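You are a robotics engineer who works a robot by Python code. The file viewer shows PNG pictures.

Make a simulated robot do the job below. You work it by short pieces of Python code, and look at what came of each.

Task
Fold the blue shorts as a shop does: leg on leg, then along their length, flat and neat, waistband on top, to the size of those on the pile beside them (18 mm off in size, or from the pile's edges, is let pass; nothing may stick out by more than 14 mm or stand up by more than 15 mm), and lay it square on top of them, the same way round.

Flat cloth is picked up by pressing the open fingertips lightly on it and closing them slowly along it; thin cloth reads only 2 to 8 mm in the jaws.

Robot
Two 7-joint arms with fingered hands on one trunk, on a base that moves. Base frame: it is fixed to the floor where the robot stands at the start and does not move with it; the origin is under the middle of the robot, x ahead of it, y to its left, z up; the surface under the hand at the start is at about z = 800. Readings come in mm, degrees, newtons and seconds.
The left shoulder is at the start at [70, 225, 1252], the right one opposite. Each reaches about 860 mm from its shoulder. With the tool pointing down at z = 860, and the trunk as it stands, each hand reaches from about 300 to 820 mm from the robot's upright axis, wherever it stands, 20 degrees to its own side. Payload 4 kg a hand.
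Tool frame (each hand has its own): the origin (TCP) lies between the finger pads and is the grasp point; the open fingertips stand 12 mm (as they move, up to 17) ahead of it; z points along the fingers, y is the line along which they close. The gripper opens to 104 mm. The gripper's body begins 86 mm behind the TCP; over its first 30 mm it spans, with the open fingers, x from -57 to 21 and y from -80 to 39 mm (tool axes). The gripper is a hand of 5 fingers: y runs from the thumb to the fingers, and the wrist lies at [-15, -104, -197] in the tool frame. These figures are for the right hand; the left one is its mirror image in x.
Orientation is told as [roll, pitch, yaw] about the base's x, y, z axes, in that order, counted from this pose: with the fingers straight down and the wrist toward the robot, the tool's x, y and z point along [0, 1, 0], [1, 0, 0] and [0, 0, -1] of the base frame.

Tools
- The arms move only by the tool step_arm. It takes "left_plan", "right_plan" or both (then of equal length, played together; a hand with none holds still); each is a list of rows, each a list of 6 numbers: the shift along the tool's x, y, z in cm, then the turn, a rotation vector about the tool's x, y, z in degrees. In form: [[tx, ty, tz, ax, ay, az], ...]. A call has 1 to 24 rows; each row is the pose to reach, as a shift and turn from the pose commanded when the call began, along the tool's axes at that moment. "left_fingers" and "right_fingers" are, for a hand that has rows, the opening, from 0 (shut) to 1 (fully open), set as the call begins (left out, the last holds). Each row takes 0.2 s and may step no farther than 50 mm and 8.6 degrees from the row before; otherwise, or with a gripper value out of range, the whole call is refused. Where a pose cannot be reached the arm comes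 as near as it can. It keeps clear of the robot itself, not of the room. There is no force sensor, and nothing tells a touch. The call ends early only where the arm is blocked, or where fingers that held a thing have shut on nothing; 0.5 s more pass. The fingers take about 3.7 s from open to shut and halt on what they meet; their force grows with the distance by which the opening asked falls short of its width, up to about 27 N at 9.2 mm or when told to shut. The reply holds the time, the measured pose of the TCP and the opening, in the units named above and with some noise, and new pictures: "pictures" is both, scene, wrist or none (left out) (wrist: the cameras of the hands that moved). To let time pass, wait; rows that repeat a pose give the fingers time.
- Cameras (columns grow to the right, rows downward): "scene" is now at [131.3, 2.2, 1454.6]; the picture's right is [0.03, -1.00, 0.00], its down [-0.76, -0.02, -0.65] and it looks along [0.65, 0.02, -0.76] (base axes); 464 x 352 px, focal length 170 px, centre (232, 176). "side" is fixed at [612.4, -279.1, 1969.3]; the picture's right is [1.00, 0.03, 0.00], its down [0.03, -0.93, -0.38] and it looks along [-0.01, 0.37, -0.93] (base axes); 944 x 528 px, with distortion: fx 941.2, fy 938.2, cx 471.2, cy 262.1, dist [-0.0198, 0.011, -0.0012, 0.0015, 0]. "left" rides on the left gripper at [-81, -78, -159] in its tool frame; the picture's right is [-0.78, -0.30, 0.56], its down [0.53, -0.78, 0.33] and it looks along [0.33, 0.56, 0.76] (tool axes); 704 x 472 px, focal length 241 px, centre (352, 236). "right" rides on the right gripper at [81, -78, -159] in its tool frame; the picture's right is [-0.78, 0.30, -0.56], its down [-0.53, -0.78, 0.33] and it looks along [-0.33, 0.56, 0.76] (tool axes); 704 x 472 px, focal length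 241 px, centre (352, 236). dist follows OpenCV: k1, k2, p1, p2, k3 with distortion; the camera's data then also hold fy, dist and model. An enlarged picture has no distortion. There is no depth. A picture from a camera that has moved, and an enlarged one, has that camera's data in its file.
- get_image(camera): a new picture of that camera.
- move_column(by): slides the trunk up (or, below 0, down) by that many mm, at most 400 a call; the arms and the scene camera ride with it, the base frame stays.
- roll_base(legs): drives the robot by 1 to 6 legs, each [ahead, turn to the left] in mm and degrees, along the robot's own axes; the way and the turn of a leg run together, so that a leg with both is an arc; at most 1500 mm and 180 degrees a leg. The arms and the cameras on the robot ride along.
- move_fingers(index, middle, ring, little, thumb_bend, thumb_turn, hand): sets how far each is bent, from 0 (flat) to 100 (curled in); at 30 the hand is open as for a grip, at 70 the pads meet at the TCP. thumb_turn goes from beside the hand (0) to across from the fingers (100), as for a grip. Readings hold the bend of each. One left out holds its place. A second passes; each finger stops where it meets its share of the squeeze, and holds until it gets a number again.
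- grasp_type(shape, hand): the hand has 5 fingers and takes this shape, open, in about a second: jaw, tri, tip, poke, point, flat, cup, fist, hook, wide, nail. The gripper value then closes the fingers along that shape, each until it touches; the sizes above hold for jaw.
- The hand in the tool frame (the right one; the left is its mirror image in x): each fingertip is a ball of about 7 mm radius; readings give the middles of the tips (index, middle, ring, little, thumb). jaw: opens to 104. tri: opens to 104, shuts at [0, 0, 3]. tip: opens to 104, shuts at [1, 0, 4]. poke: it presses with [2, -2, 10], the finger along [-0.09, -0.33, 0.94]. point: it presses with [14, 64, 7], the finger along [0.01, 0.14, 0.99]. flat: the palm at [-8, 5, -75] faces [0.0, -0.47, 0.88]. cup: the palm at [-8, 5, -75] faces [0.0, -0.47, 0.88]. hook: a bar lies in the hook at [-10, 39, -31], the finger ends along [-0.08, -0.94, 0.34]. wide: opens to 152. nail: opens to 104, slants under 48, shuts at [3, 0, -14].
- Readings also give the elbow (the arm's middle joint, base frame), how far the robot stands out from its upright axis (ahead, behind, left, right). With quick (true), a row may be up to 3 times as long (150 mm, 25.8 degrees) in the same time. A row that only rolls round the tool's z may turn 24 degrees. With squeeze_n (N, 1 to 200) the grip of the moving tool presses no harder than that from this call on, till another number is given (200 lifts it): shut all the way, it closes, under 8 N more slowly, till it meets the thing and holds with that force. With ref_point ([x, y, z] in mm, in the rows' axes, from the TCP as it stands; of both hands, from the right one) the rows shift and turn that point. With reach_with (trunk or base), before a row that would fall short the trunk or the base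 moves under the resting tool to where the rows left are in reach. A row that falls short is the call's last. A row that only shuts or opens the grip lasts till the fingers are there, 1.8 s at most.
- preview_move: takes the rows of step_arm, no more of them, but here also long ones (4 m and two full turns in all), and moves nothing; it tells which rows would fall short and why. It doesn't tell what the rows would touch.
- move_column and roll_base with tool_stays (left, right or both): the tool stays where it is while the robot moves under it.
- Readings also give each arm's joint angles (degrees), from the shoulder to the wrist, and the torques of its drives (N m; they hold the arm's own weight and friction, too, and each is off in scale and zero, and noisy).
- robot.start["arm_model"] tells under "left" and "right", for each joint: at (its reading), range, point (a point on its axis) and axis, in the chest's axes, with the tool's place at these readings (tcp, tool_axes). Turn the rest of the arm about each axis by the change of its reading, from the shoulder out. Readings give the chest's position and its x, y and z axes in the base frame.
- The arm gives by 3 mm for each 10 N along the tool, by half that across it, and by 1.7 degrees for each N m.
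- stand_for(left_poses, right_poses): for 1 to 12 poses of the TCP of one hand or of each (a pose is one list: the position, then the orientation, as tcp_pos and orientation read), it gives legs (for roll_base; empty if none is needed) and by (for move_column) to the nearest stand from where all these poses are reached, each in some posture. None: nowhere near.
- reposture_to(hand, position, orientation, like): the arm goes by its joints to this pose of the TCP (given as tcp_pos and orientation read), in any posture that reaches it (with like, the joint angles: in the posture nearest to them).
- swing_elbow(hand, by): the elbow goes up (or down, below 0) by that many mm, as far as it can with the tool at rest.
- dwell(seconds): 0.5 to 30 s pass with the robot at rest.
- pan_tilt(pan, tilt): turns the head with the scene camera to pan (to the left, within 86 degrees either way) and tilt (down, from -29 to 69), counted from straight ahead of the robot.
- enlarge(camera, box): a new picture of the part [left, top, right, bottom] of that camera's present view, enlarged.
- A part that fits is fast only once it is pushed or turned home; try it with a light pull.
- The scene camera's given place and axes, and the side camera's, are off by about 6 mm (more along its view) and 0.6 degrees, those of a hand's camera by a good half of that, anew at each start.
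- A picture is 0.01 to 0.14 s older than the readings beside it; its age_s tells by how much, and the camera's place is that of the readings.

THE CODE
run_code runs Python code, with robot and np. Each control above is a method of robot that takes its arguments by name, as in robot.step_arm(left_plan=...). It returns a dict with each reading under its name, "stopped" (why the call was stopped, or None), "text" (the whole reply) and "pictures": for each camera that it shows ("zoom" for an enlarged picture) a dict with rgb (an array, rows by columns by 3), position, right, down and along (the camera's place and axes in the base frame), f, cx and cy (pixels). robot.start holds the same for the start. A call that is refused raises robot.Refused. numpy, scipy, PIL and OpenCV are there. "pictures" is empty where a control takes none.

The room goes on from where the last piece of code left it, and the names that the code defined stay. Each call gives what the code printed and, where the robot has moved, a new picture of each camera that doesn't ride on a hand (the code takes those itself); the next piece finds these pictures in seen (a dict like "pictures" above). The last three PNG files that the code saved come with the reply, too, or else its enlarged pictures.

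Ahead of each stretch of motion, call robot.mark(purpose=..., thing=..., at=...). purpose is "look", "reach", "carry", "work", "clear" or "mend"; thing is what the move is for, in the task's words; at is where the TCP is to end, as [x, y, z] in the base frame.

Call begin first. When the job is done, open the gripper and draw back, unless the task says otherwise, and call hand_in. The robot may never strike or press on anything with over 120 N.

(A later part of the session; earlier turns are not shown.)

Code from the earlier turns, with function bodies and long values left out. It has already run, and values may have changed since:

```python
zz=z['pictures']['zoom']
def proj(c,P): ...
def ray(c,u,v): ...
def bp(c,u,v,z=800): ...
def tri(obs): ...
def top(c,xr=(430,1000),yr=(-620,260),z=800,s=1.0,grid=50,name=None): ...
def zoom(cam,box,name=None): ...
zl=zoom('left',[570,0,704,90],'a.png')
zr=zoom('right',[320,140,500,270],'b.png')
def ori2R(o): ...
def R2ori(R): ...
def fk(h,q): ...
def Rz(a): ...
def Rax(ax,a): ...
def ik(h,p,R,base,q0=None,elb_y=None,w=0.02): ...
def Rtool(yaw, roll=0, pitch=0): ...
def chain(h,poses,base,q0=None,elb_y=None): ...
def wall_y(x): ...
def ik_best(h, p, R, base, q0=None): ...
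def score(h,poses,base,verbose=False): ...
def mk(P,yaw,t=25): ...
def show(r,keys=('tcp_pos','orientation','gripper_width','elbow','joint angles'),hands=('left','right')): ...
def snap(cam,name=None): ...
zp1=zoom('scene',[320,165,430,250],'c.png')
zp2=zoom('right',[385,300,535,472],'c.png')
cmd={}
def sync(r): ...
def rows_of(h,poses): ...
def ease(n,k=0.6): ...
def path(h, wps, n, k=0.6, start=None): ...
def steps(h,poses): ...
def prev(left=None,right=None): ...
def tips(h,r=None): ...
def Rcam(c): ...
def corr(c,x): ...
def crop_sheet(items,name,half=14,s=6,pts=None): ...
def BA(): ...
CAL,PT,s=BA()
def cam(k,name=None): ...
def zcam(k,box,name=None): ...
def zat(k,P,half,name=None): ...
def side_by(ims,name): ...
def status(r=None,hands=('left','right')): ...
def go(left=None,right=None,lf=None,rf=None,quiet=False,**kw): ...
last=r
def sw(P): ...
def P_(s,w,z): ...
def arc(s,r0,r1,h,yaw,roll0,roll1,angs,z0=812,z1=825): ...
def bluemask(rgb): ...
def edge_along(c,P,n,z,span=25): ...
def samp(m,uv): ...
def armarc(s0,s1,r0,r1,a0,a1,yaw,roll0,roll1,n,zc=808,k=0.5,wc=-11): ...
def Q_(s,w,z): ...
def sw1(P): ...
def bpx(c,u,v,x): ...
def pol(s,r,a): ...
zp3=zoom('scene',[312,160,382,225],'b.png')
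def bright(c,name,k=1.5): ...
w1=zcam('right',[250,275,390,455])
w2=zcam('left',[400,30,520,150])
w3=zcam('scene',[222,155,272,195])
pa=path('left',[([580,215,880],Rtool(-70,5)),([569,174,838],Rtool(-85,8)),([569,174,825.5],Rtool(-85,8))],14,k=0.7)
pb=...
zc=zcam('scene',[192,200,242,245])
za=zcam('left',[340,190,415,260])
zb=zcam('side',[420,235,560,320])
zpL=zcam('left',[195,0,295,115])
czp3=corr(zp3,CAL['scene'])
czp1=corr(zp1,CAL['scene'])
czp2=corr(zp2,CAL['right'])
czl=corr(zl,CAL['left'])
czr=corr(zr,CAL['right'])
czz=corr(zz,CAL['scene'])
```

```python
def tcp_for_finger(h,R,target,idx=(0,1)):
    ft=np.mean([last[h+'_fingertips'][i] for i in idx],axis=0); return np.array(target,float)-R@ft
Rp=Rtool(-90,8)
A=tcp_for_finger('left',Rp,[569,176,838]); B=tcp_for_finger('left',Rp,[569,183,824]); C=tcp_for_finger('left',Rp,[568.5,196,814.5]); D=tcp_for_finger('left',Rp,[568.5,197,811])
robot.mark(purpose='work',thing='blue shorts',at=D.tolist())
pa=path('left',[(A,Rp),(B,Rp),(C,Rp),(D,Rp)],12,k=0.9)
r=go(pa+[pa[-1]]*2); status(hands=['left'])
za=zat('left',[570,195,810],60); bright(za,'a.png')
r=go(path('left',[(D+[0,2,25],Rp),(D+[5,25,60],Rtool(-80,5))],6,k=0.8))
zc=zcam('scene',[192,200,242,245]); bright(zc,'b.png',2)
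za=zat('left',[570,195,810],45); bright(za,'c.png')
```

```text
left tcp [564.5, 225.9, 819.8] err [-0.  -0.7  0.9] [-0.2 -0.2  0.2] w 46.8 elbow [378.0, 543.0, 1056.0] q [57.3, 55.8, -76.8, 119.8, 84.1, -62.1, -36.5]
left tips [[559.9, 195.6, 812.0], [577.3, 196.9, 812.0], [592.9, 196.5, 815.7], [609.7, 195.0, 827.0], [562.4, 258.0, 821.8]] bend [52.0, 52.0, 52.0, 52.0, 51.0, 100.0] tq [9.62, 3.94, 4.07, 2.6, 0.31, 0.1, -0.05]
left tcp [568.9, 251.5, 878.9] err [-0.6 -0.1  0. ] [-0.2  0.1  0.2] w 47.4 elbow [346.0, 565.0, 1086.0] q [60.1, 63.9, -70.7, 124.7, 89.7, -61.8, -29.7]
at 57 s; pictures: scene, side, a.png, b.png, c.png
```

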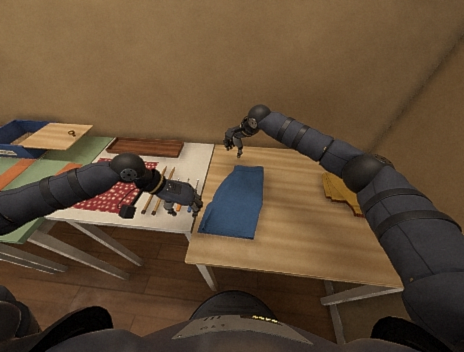

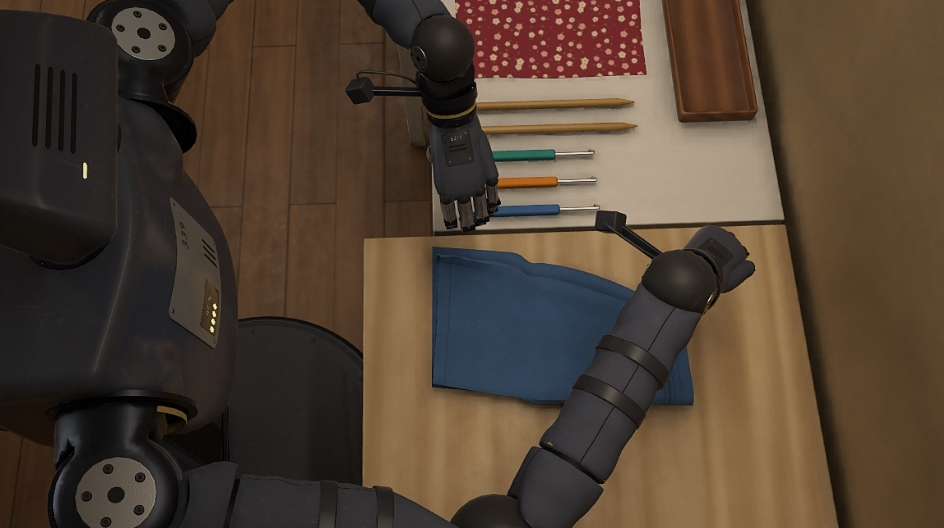

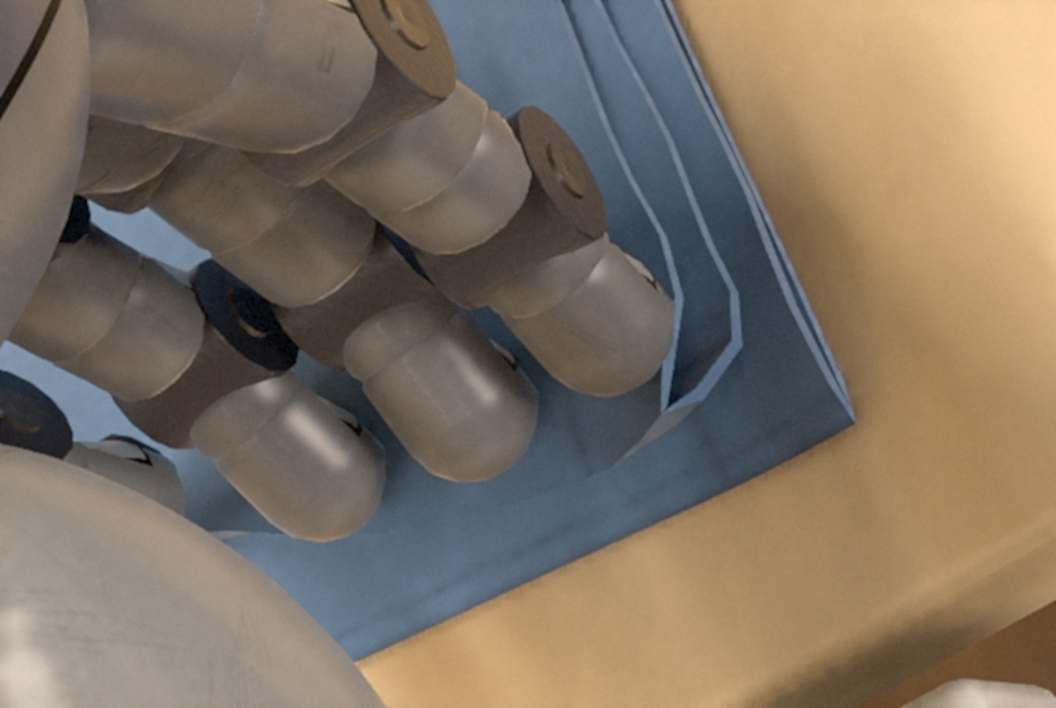

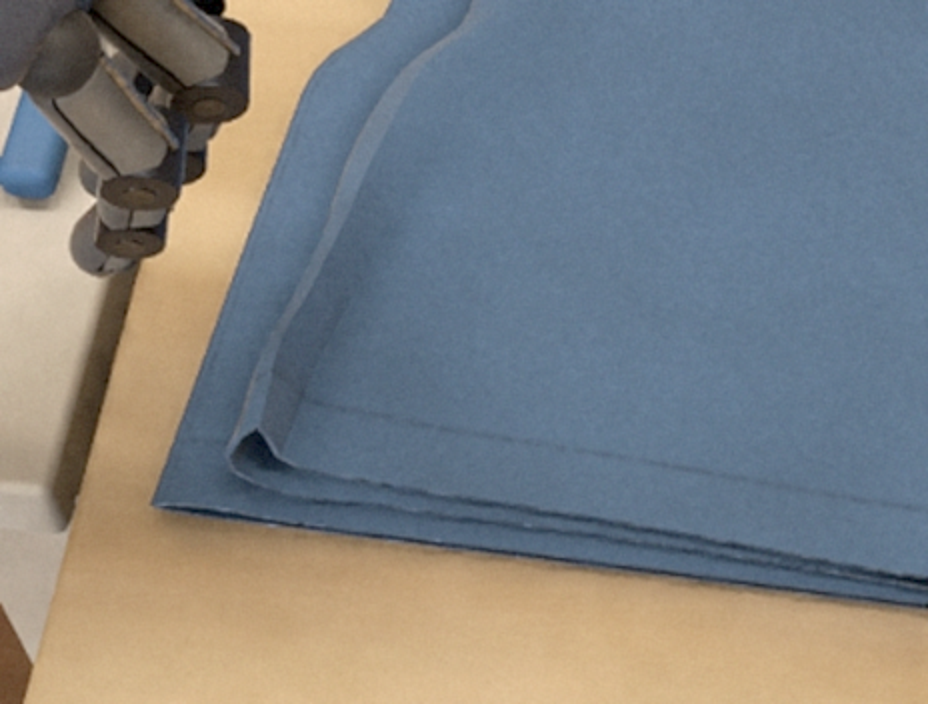

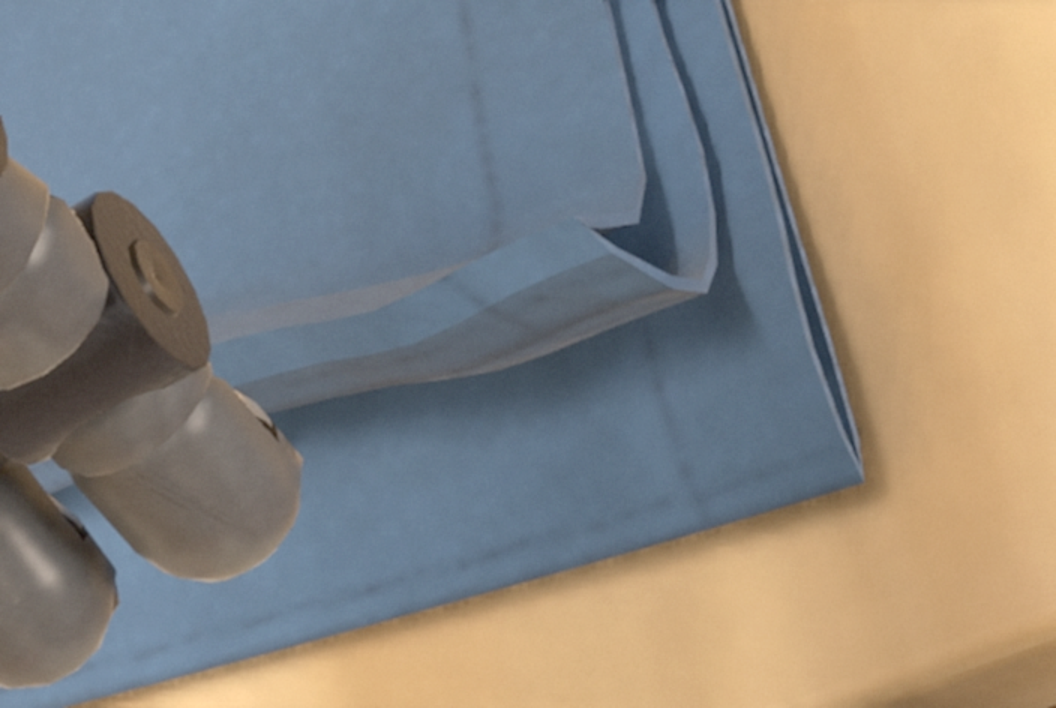

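```python
def fold2_path(pitch_end,yaw0=0,yaw1=0):
    wp=[(Q_(185,104,860),Rtool(yaw0-1.6)),(Q_(172,104,815),Rtool(yaw0-1.6)),(Q_(110,104,905),Rtool(yaw0*.7+yaw1*.3-1.6,0,pitch_end*.2)),(Q_(10,104,955),Rtool(yaw0*.4+yaw1*.6-1.6,0,pitch_end*.5)),(Q_(-60,104,900),Rtool(yaw1-1.6,0,pitch_end*.8)),(Q_(-131,104,834),Rtool(yaw1-1.6,0,pitch_end)),(Q_(-185,104,845),Rtool(yaw1-1.6,0,pitch_end*.5))]
    return wp
print(R2ori(Rtool(0,0,-20)),Rtool(0,0,-20)[:,2])
for pe in (-20,-10,0):
    print('pitch',pe)
    t=robot.preview_move(right_plan=rows_of('right',fold2_path(pe)))['text']; print(t.split('\n')[0])
    t=robot.preview_move(left_plan=rows_of('left',fold2_path(pe)),right_plan=rows_of('right',[([760,-150,960],Rtool(20))]*7))['text']; print(t.split('\n')[0])
```

```text
[  0.  -20.    3.8] [ 0.3  0.  -0.9]
pitch -20
right hand would fall short: row 6, 7 (row 6: the arm would meet the robot's body; short by 5.0 mm and 0.0 degrees; the last pose is in reach with the trunk moved by 100.0 mm; with reach_with the robot looks for a place from which the rows are in reach)
left hand would fall short: row 7 (row 7: the arm would meet the robot's body; short by 56.0 mm and 10.0 degrees; the last pose is in reach with the trunk moved by 100.0 mm; with reach_with the robot looks for a place from which the rows are in reach)
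pitch -10
right hand would fall short: row 7 (row 7: the arm would meet the robot's body; short by 20.0 mm and 2.0 degrees; the last pose is in reach with the trunk moved by 100.0 mm; with reach_with the robot looks for a place from which the rows are in reach)
left hand would fall short: row 7 (row 7: the arm would meet the robot's body; short by 16.0 mm and 1.0 degrees; the last pose is in reach with the trunk moved by 100.0 mm; with reach_with the robot looks for a place from which the rows are in reach)
pitch 0
every row is in reach
every row is in reach
at 57 s; pictures: scene, side
```

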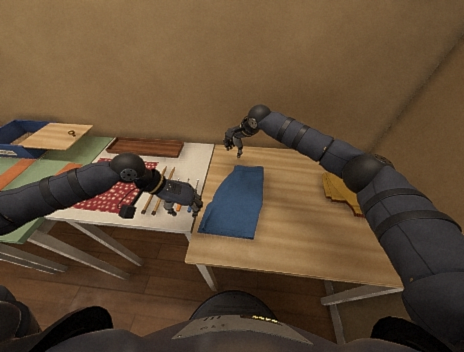

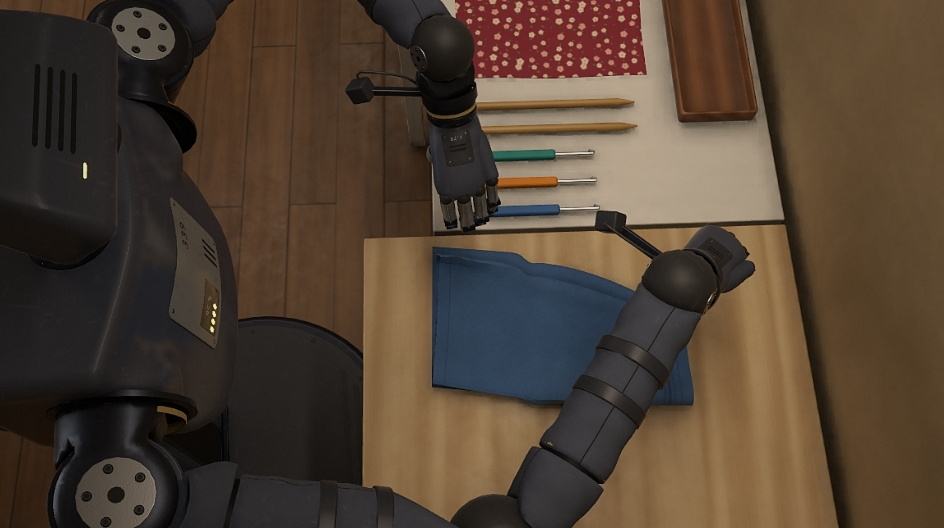

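```python
g2=np.array([859.5,104,814.3])
robot.mark(purpose='reach',thing='blue shorts',at=g2.tolist())
r=robot.move_column(by=95,tool_stays='right'); last=r; sync(r); show(r)
print(robot.preview_move(right_plan=rows_of('right',fold2_path(-20)))['text'].split('\n')[0])
pr=path('right',[(g2+[2,3,35],Rtool(4,0,4)),(g2,Rtool(-1,0,4.6))],11,k=0.9)
r=go(right=pr); status(hands=['right'])
Rr=cam('right','a.png'); z_=zat('right',g2,70); bright(z_,'b.png')
zs=zcam('side',[620,280,760,420]); bright(zs,'c.png',1)
```

```text
t 59.1 stopped None base [207.3, 28.0, 8.2] chest [208.9, 26.8, 1256.5] out [740.0, 270.0, 580.0, 350.0]
  left tcp_pos=[569.3, 251.4, 973.4] orientation=[0.7, 4.9, -76.1] gripper_width=47.4 elbow=[348.0, 565.0, 1184.0] joint angles=[61.2, 64.0, -72.2, 124.5, 89.8, -61.1, -29.8]
  right tcp_pos=[864.7, 139.8, 903.2] orientation=[0.0, 0.3, 48.7] gripper_width=47.1 elbow=[618.0, -192.0, 1137.0] joint angles=[67.8, 12.1, -78.7, 60.6, 62.4, -48.4, 9.4]
every row is in reach
right tcp [860.5, 104.3, 815.5] err [1.  0.3 1.2] [ 0.5 -0.2  0.2] w 47.1 elbow [597.0, -162.0, 1094.0] q [59.9, 6.5, -80.3, 55.7, 31.8, -61.2, 65.8]
right tips [[889.5, 111.8, 809.2], [890.5, 95.3, 808.6], [893.2, 79.2, 813.4], [896.7, 63.2, 825.2], [829.8, 102.5, 815.1]] bend [52.0, 52.0, 52.0, 52.0, 51.0, 100.0] tq [16.06, -4.67, 2.21, 2.35, -0.8, 0.3, 0.05]
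at 62 s; pictures: scene, side, a.png, b.png, c.png
```

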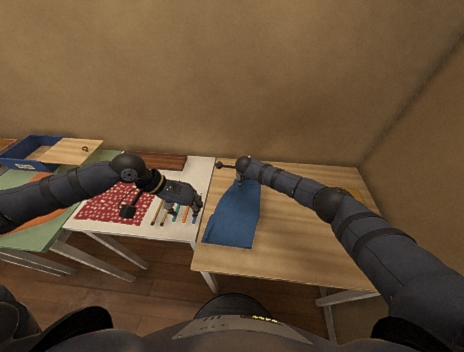

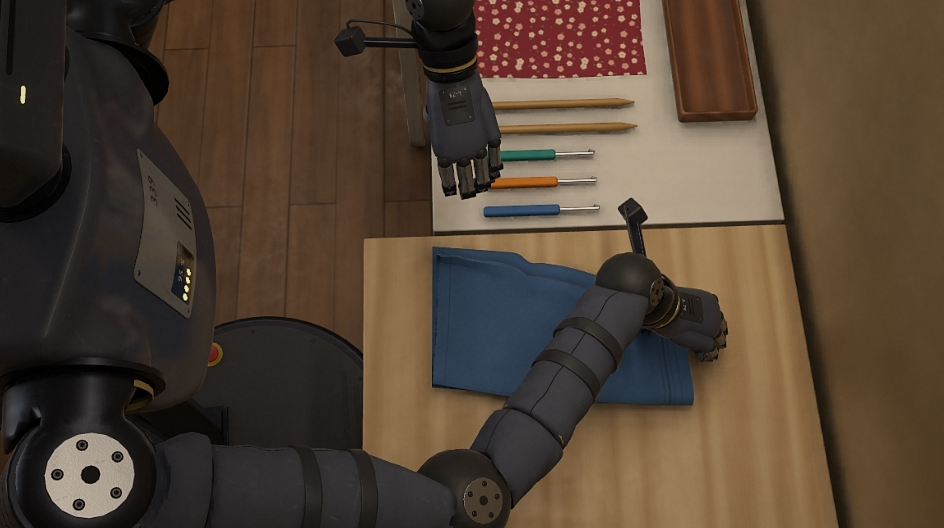

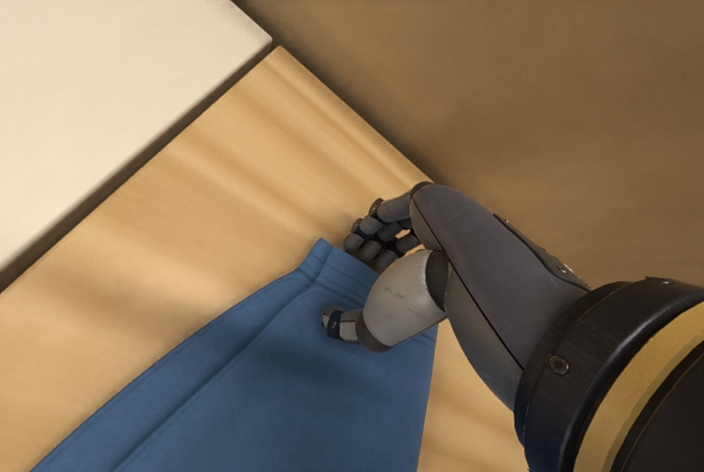

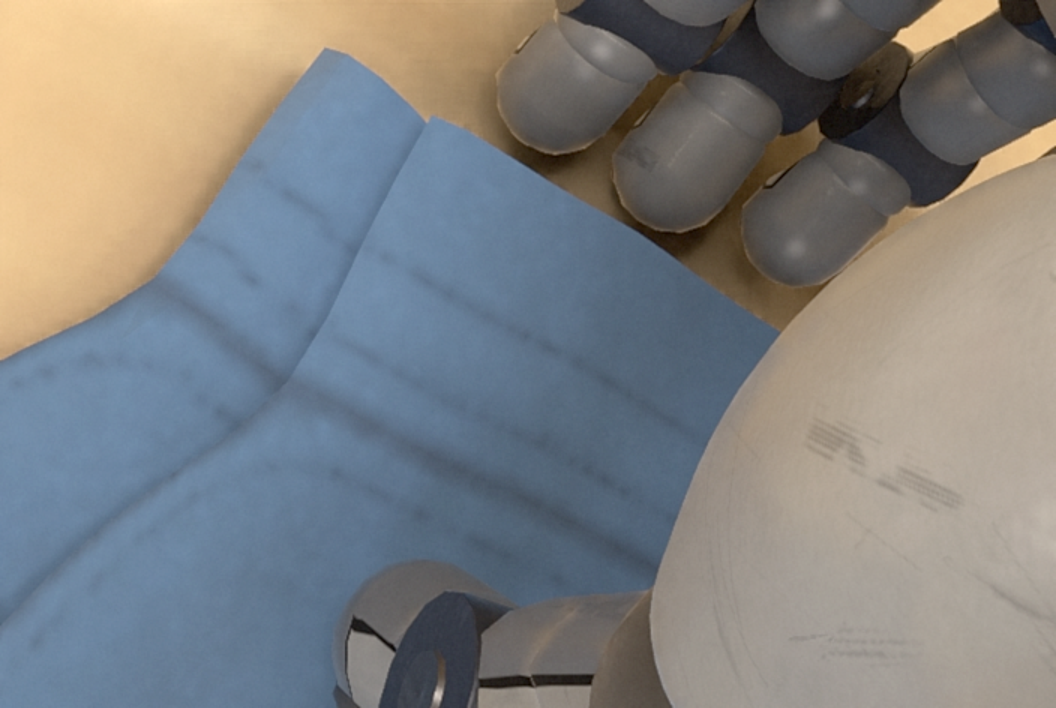

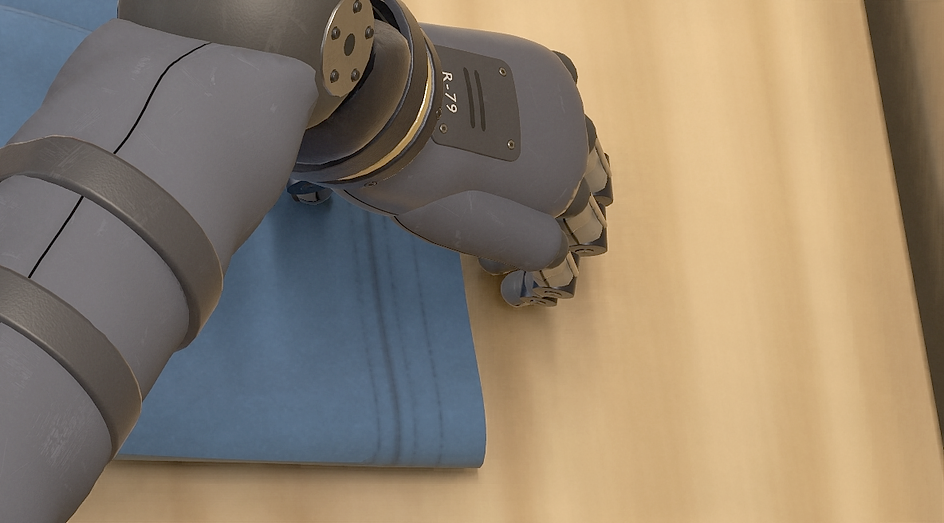

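```python
pr=path('right',[(g2+[-11.5,-0.5,-0.6],Rtool(-1,0,7))],4,k=0)
r=go(right=pr,rf=0.24,squeeze_n=10); status(hands=['right']); print(last['right_fingertips'])
z_=zat('right',cmd['right'][0],70); bright(z_,'b.png')
zs=zcam('side',[620,280,760,420]); bright(zs,'c.png',1)
zl_=zat('left',cmd['right'][0],45); bright(zl_,'a.png')
```

```text
right tcp [848.6, 103.6, 814.9] err [0.6 0.1 1.2] [ 0.2 -0.2  0.1] w 23.2 elbow [596.9, -165.0, 1093.0] q [59.6, 6.9, -79.7, 57.2, 33.6, -63.5, 64.9]
right tips [[862.9, 109.8, 810.3], [866.2, 93.3, 810.1], [865.6, 77.7, 813.1], [869.6, 61.7, 824.4], [837.8, 104.9, 815.7]] bend [65.0, 62.0, 64.0, 64.0, 63.0, 100.0] tq [15.32, -4.9, 2.09, 2.27, -0.43, 0.06, 0.03]
[[5.5, 15.0, 2.9], [-11.2, 17.5, 2.7], [-26.7, 15.8, -0.1], [-42.9, 17.6, -11.7], [1.8, -10.7, 0.5]]
at 63 s; pictures: scene, side, b.png, c.png, a.png
```

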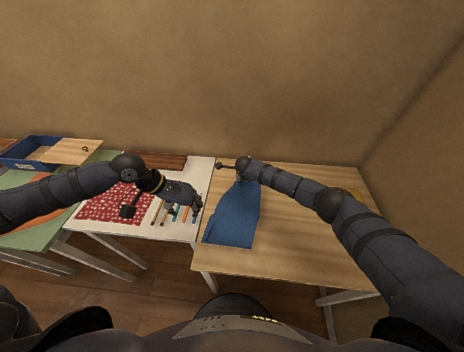

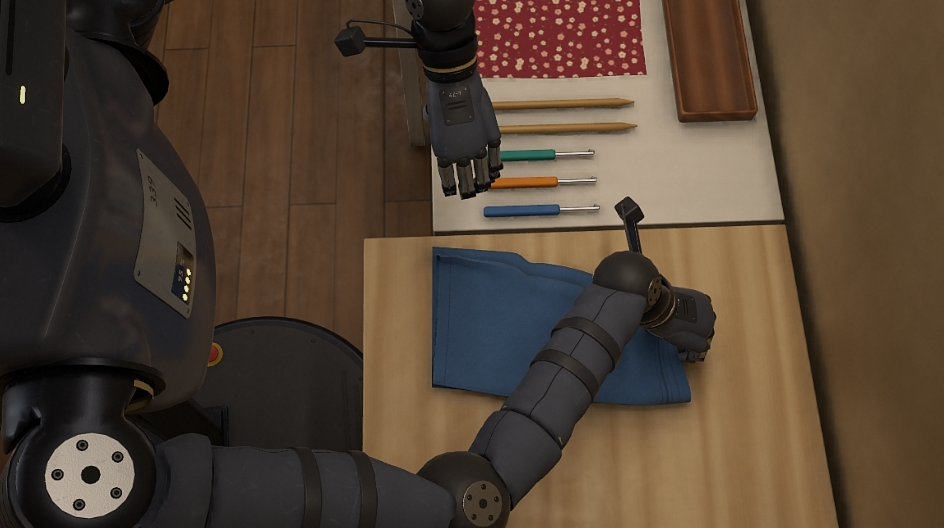

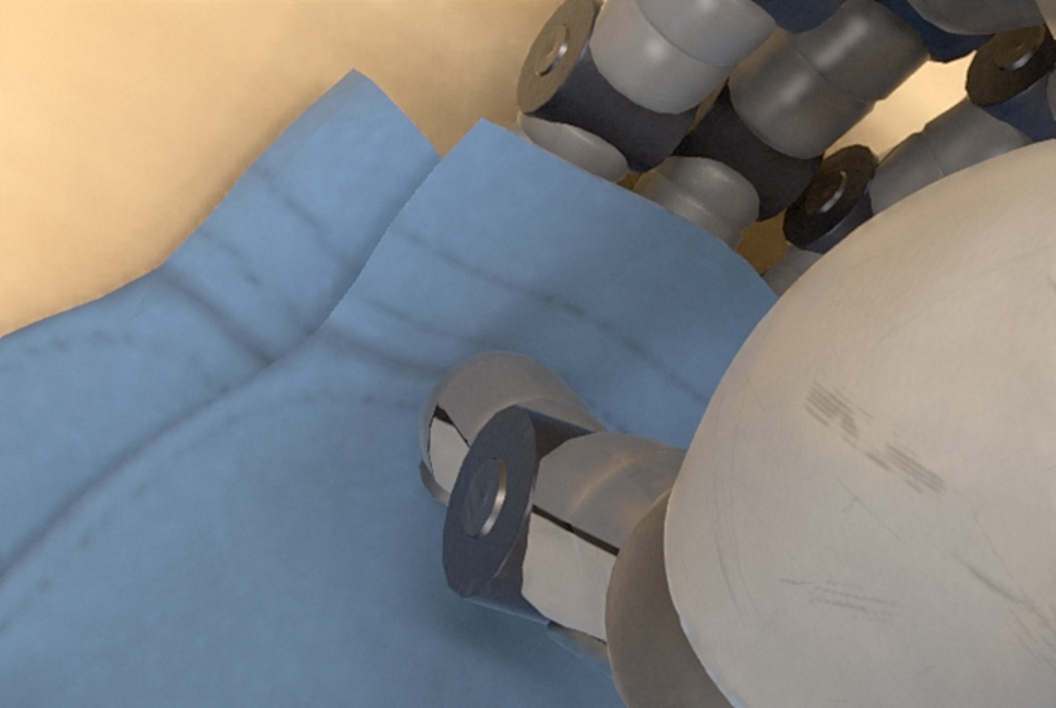

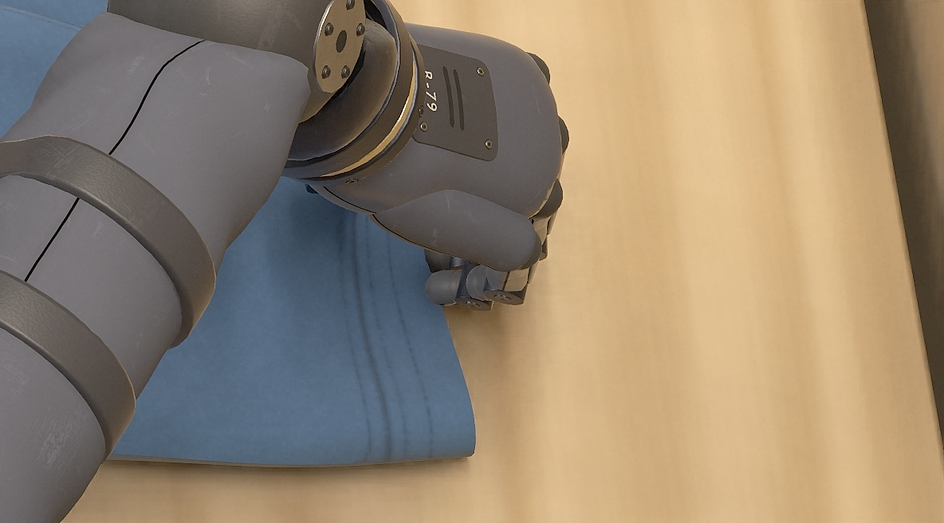

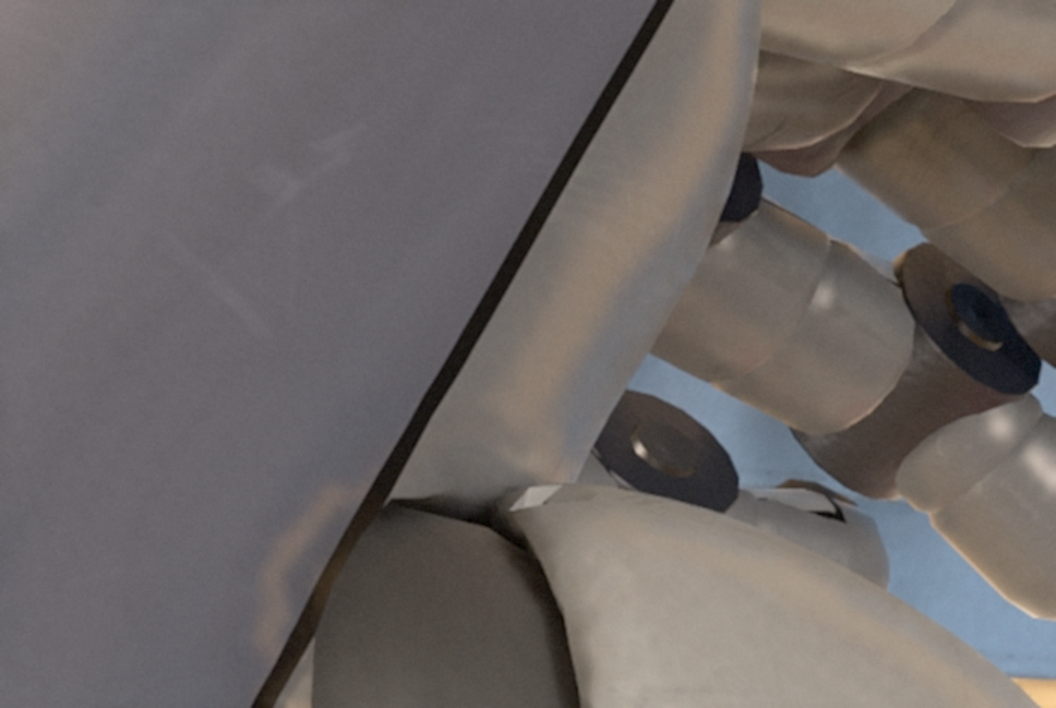

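```python
pr=path('right',[(g2+[-17,-0.7,-1.6],Rtool(-1,0,8))],3,k=0)
r=go(right=pr+[pr[-1]],rf=0,squeeze_n=12); status(hands=['right']); print(last['right_fingertips'])
z_=zat('right',cmd['right'][0],70); bright(z_,'a.png')
robot.mark(purpose='work',thing='blue shorts',at=(cmd['right'][0]+[-14,0,45]).tolist())
pr=path('right',[(cmd['right'][0]+[-14,-0.5,45],Rtool(-1,0,6))],5,k=0.8)
r=go(right=pr); status(hands=['right']); print(last['right_fingertips'])
z_=zat('right',cmd['right'][0],110); bright(z_,'b.png')
zs=zcam('side',[600,280,760,420]); bright(zs,'c.png',1)
```

```text
right tcp [844.0, 103.8, 815.3] err [1.5 0.5 2.6] [ 0.3 -0.5  0.2] w 15.2 elbow [596.0, -166.0, 1092.0] q [59.5, 7.1, -79.5, 57.9, 34.1, -64.3, 64.7]
right tips [[855.4, 110.1, 810.8], [856.6, 93.2, 812.0], [856.3, 77.8, 813.9], [859.6, 61.6, 825.3], [838.5, 104.1, 816.0]] bend [68.0, 67.0, 68.0, 68.0, 65.0, 100.0] tq [14.09, -3.89, 1.69, 2.36, -0.19, -0.07, 0.04]
[[5.7, 12.2, 2.9], [-11.3, 12.4, 1.7], [-26.6, 11.0, -0.1], [-42.9, 12.0, -11.7], [0.6, -5.5, 0.0]]
right tcp [829.5, 103.2, 859.3] err [1.  0.4 1.6] [ 0.3 -0.4  0.2] w 6.5 elbow [604.0, -191.0, 1105.0] q [61.9, 11.6, -80.0, 70.4, 33.5, -71.3, 69.4]
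right tips [[839.6, 109.6, 854.0], [837.7, 93.1, 855.4], [836.8, 76.4, 858.9], [839.9, 61.0, 869.8], [824.4, 104.0, 858.9]] bend [68.0, 69.0, 71.0, 70.0, 68.0, 100.0] tq [15.84, -4.09, 3.06, 2.22, -0.72, 0.14, 0.05]
[[5.8, 10.9, 4.3], [-10.5, 8.0, 3.1], [-27.1, 5.9, -0.3], [-42.6, 7.1, -11.4], [1.1, -5.0, 0.9]]
at 66 s; pictures: scene, side, a.png, b.png, c.png
```

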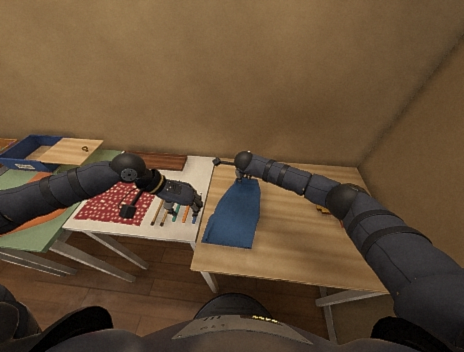

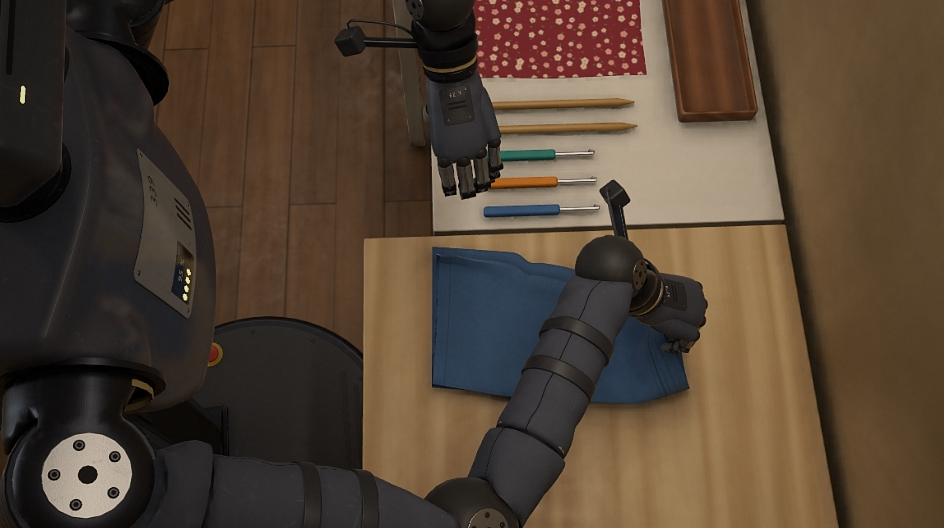

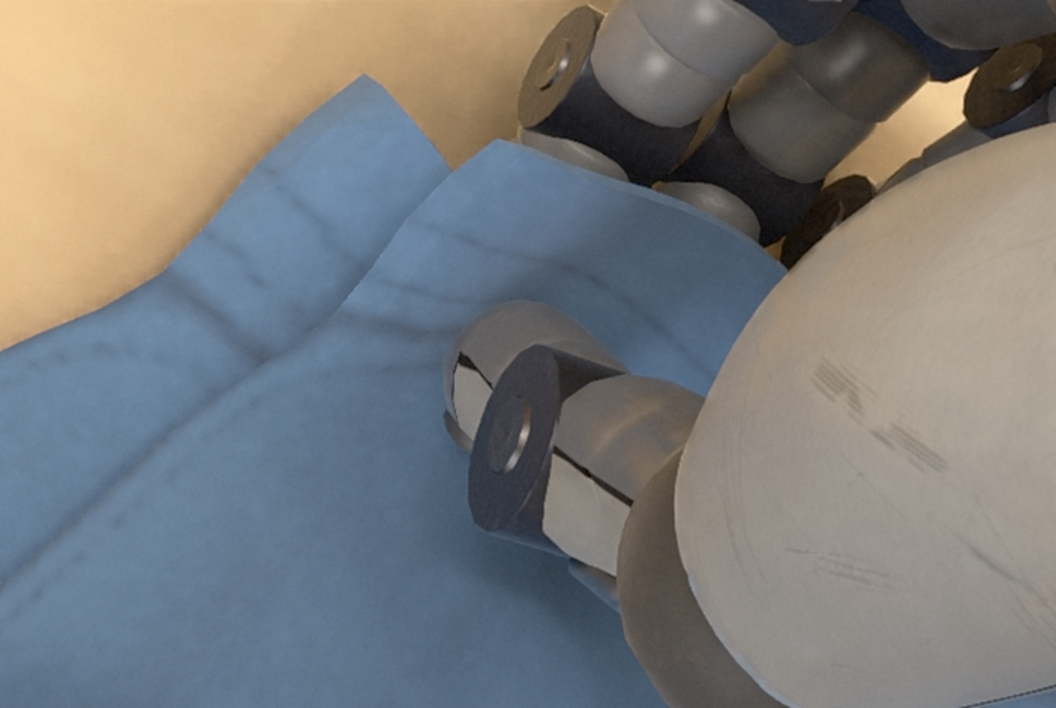

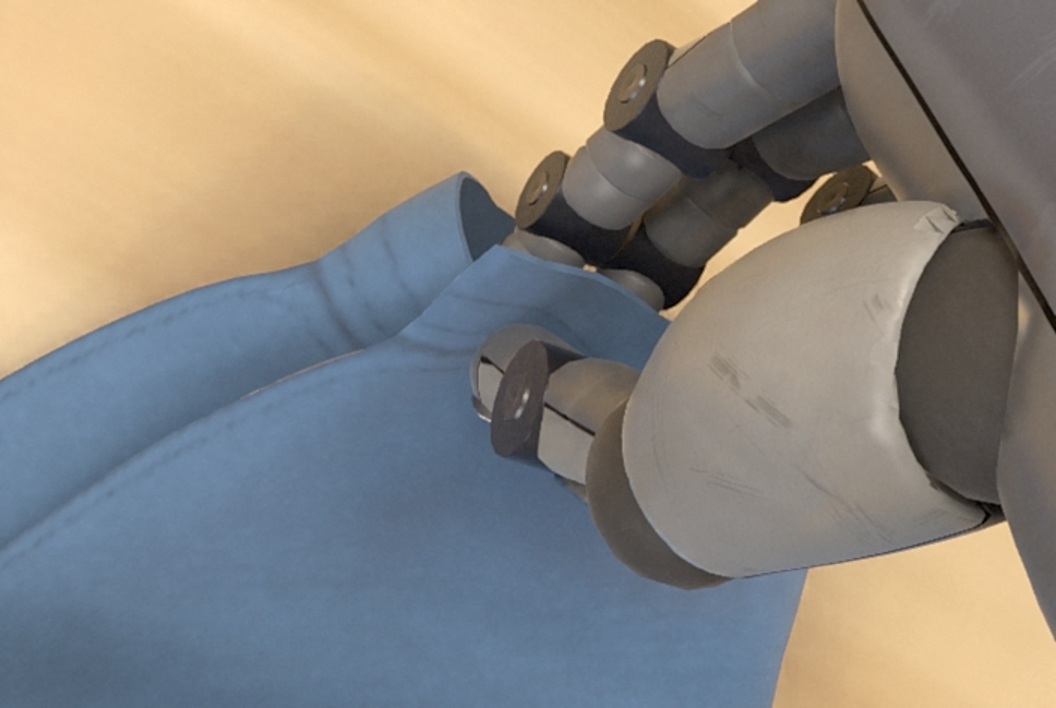

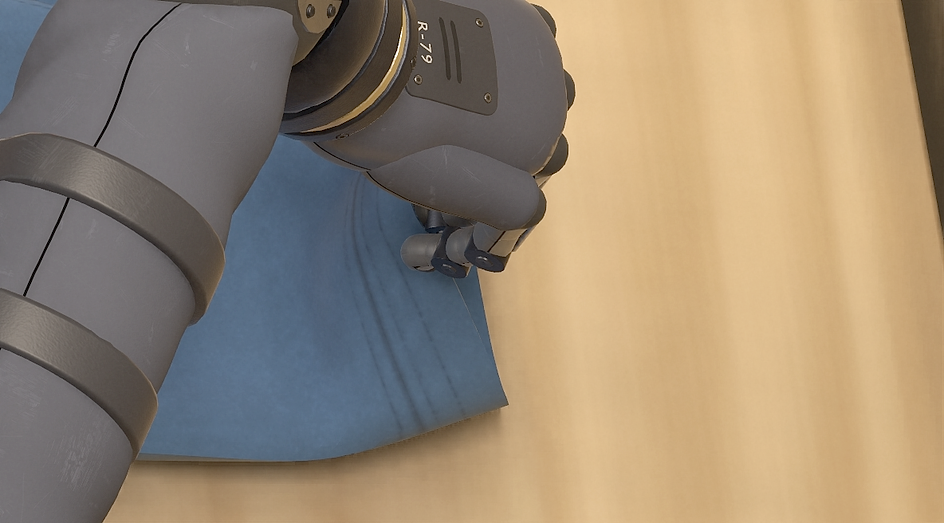

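```python
zc=zcam('scene',[215,160,275,210]); bright(zc,'a.png',2)
Ll=cam('left','b.png')
for z in (830,840,850,860): 
    P=bp(z_,463/1.5,173/1.5,z); print(P,proj(zc,P)*2)
```

```text
[862.3 119.4 830. ] [358.9 265.3]
[857.2 122.4 840. ] [348.6 256.9]
[852.  125.4 850. ] [338.  248.2]
[846.8 128.4 860. ] [327.1 239.4]
at 66 s; pictures: a.png, b.png
```

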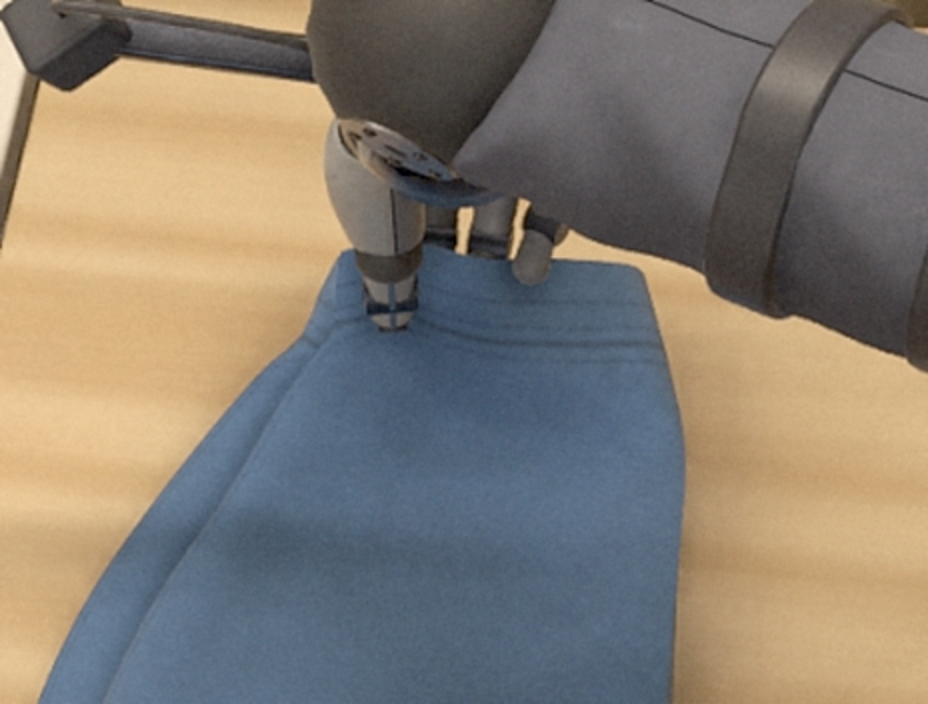

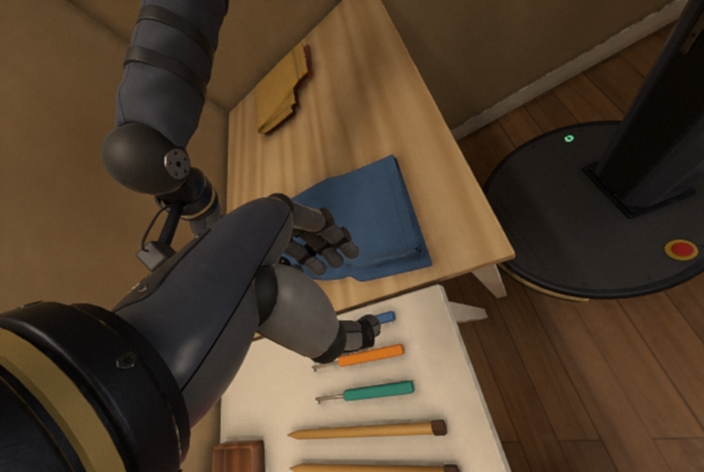

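```python
wf=99.3
print(sw1(cmd['right'][0]))
robot.mark(purpose='work',thing='blue shorts',at=Q_(-137,wf,838).tolist())
pr=path('right',[(Q_(120,wf,903),Rtool(-1.6,0,3)),(Q_(75,wf,938),Rtool(-1.6,0,-2)),(Q_(20,wf,952),Rtool(-1.6,0,-8)),(Q_(-35,wf,940),Rtool(-1.6,0,-13)),(Q_(-78,wf,903),Rtool(-1.6,0,-17))],20,k=0.6)
r=go(right=pr); print(last['right_fingertips'])
Rr=cam('right','a.png'); zl_=zcam('left',[270,120,470,300]); bright(zl_,'b.png')
zs=zcam('side',[400,220,660,420]); bright(zs,'c.png',1)
```

```text
[151.8  98.9 857.7]
right tcp [599.2, 94.5, 903.7] err [0.3 0.1 0.7] [ 0.  -0.1  0.2] w 6.2 elbow [575.0, -210.0, 1059.0] q [53.3, 14.1, -101.0, 121.4, -2.7, -112.0, 103.7]
[[5.8, 10.9, 4.3], [-10.8, 7.4, 3.1], [-27.1, 5.9, -0.3], [-42.6, 7.1, -11.4], [0.8, -3.4, 0.4]]
at 70 s; pictures: scene, side, a.png, b.png, c.png
```

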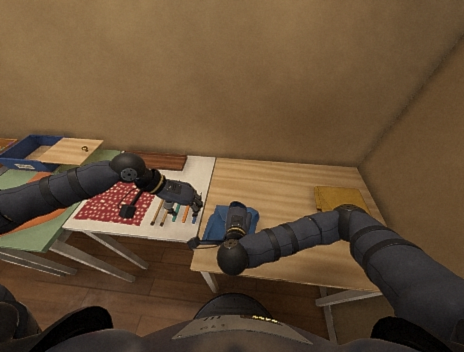

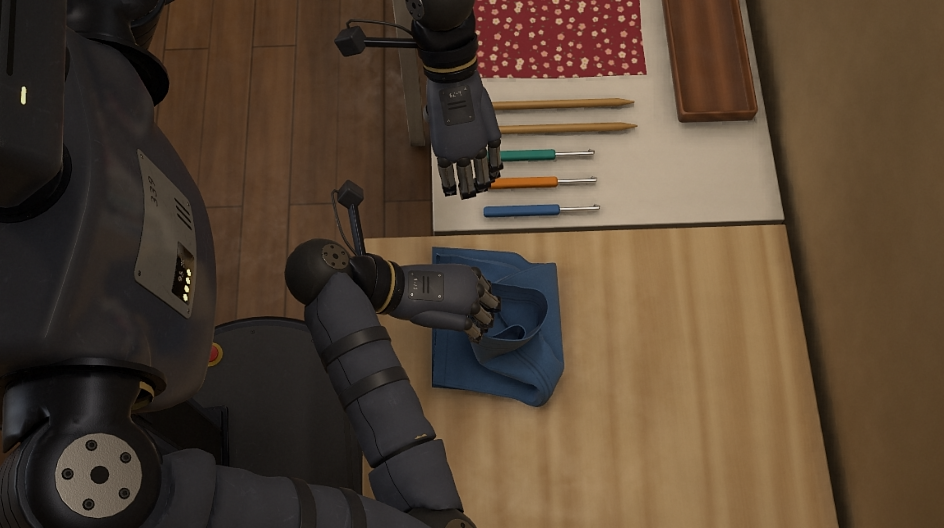

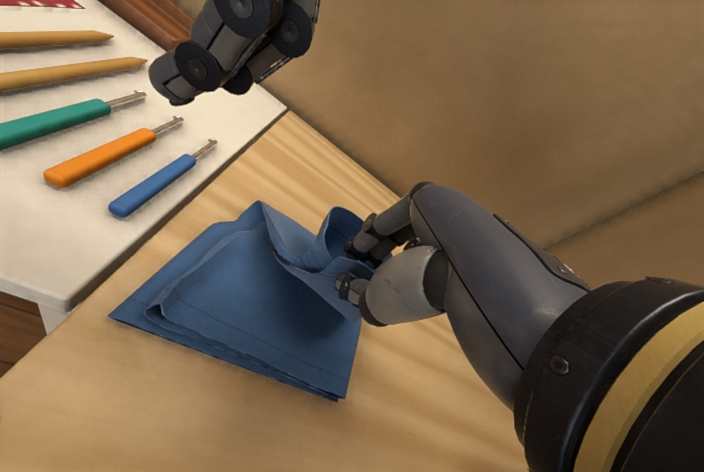

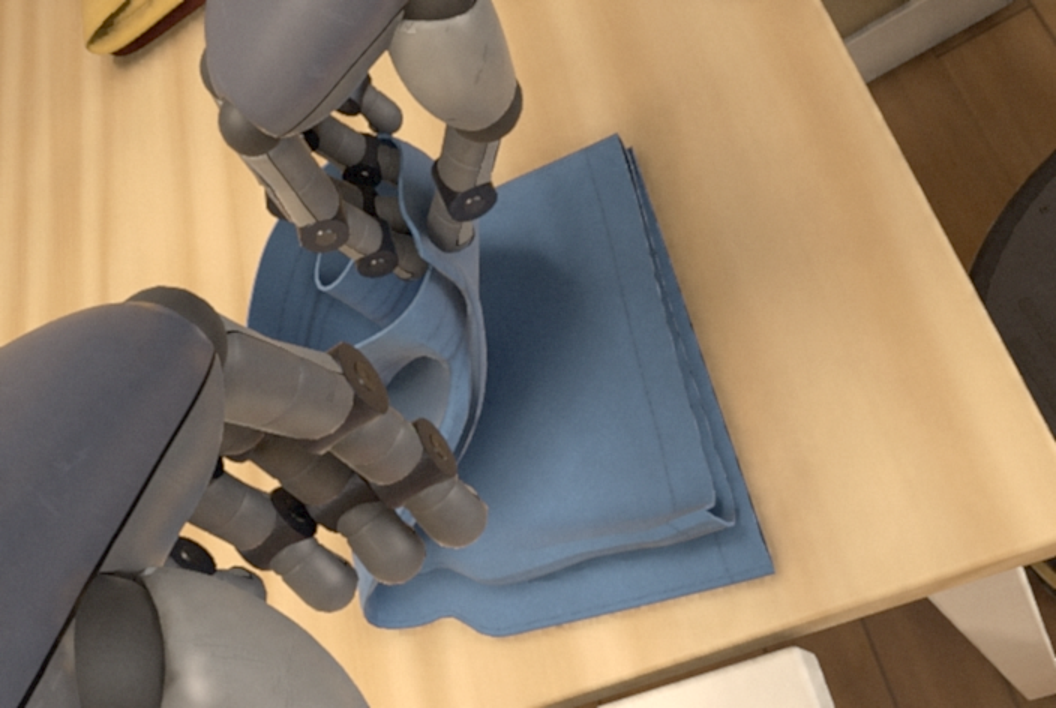

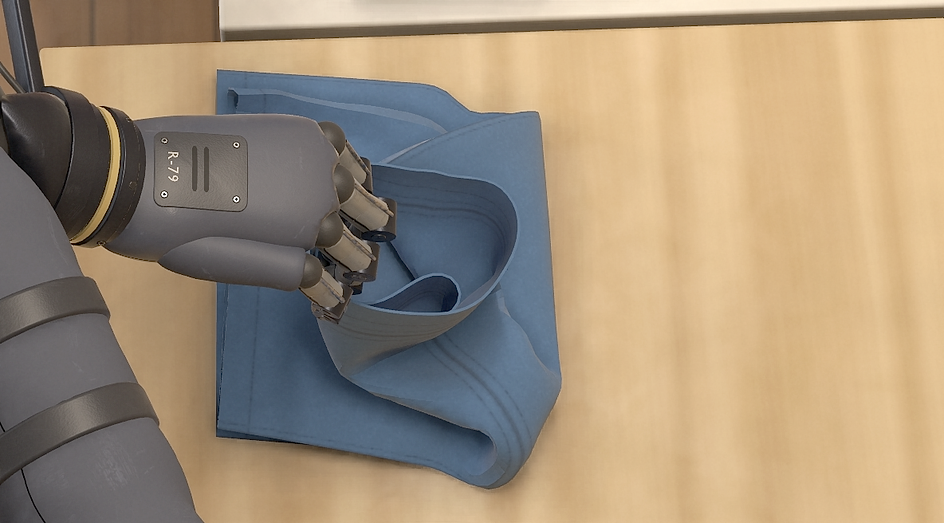

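```python
zr_=zcam('right',[230,170,410,350]); bright(zr_,'a.png')
zs2=zcam('side',[450,260,580,415]); bright(zs2,'b.png',1.4)
print('inner loop tip',tri([(zs,457,287),(zl_,317/1.5,272/1.5)]))
for z in (870,890,910,930):
    P=bp(zs,517,235,z); print(P,proj(zl_,P)*1.5,proj(zr_,P)*1.5)
print('fold left',bp(zs,540,113,812),'fold right',bp(zs,562,380,815),bp(zs,490,488,812))
```

```text
inner loop tip (array([663.6,  71.7, 887. ]), [array([-0.8,  0.7]), array([-0.6,  0.5])])
[693.1 104.3 870. ] [295.  387.3] [595.9 209.6]
[691.7  97.3 890. ] [261.8 353.9] [656.7 185.3]
[690.2  90.4 910. ] [226.  317.8] [722.5 159. ]
[688.8  83.4 930. ] [187.3 278.8] [794.1 130.4]
fold left [709.1 190.8 812. ] fold right [719.1  49.3 815. ] [684.4  -4.6 812. ]
at 70 s; pictures: a.png, b.png
```

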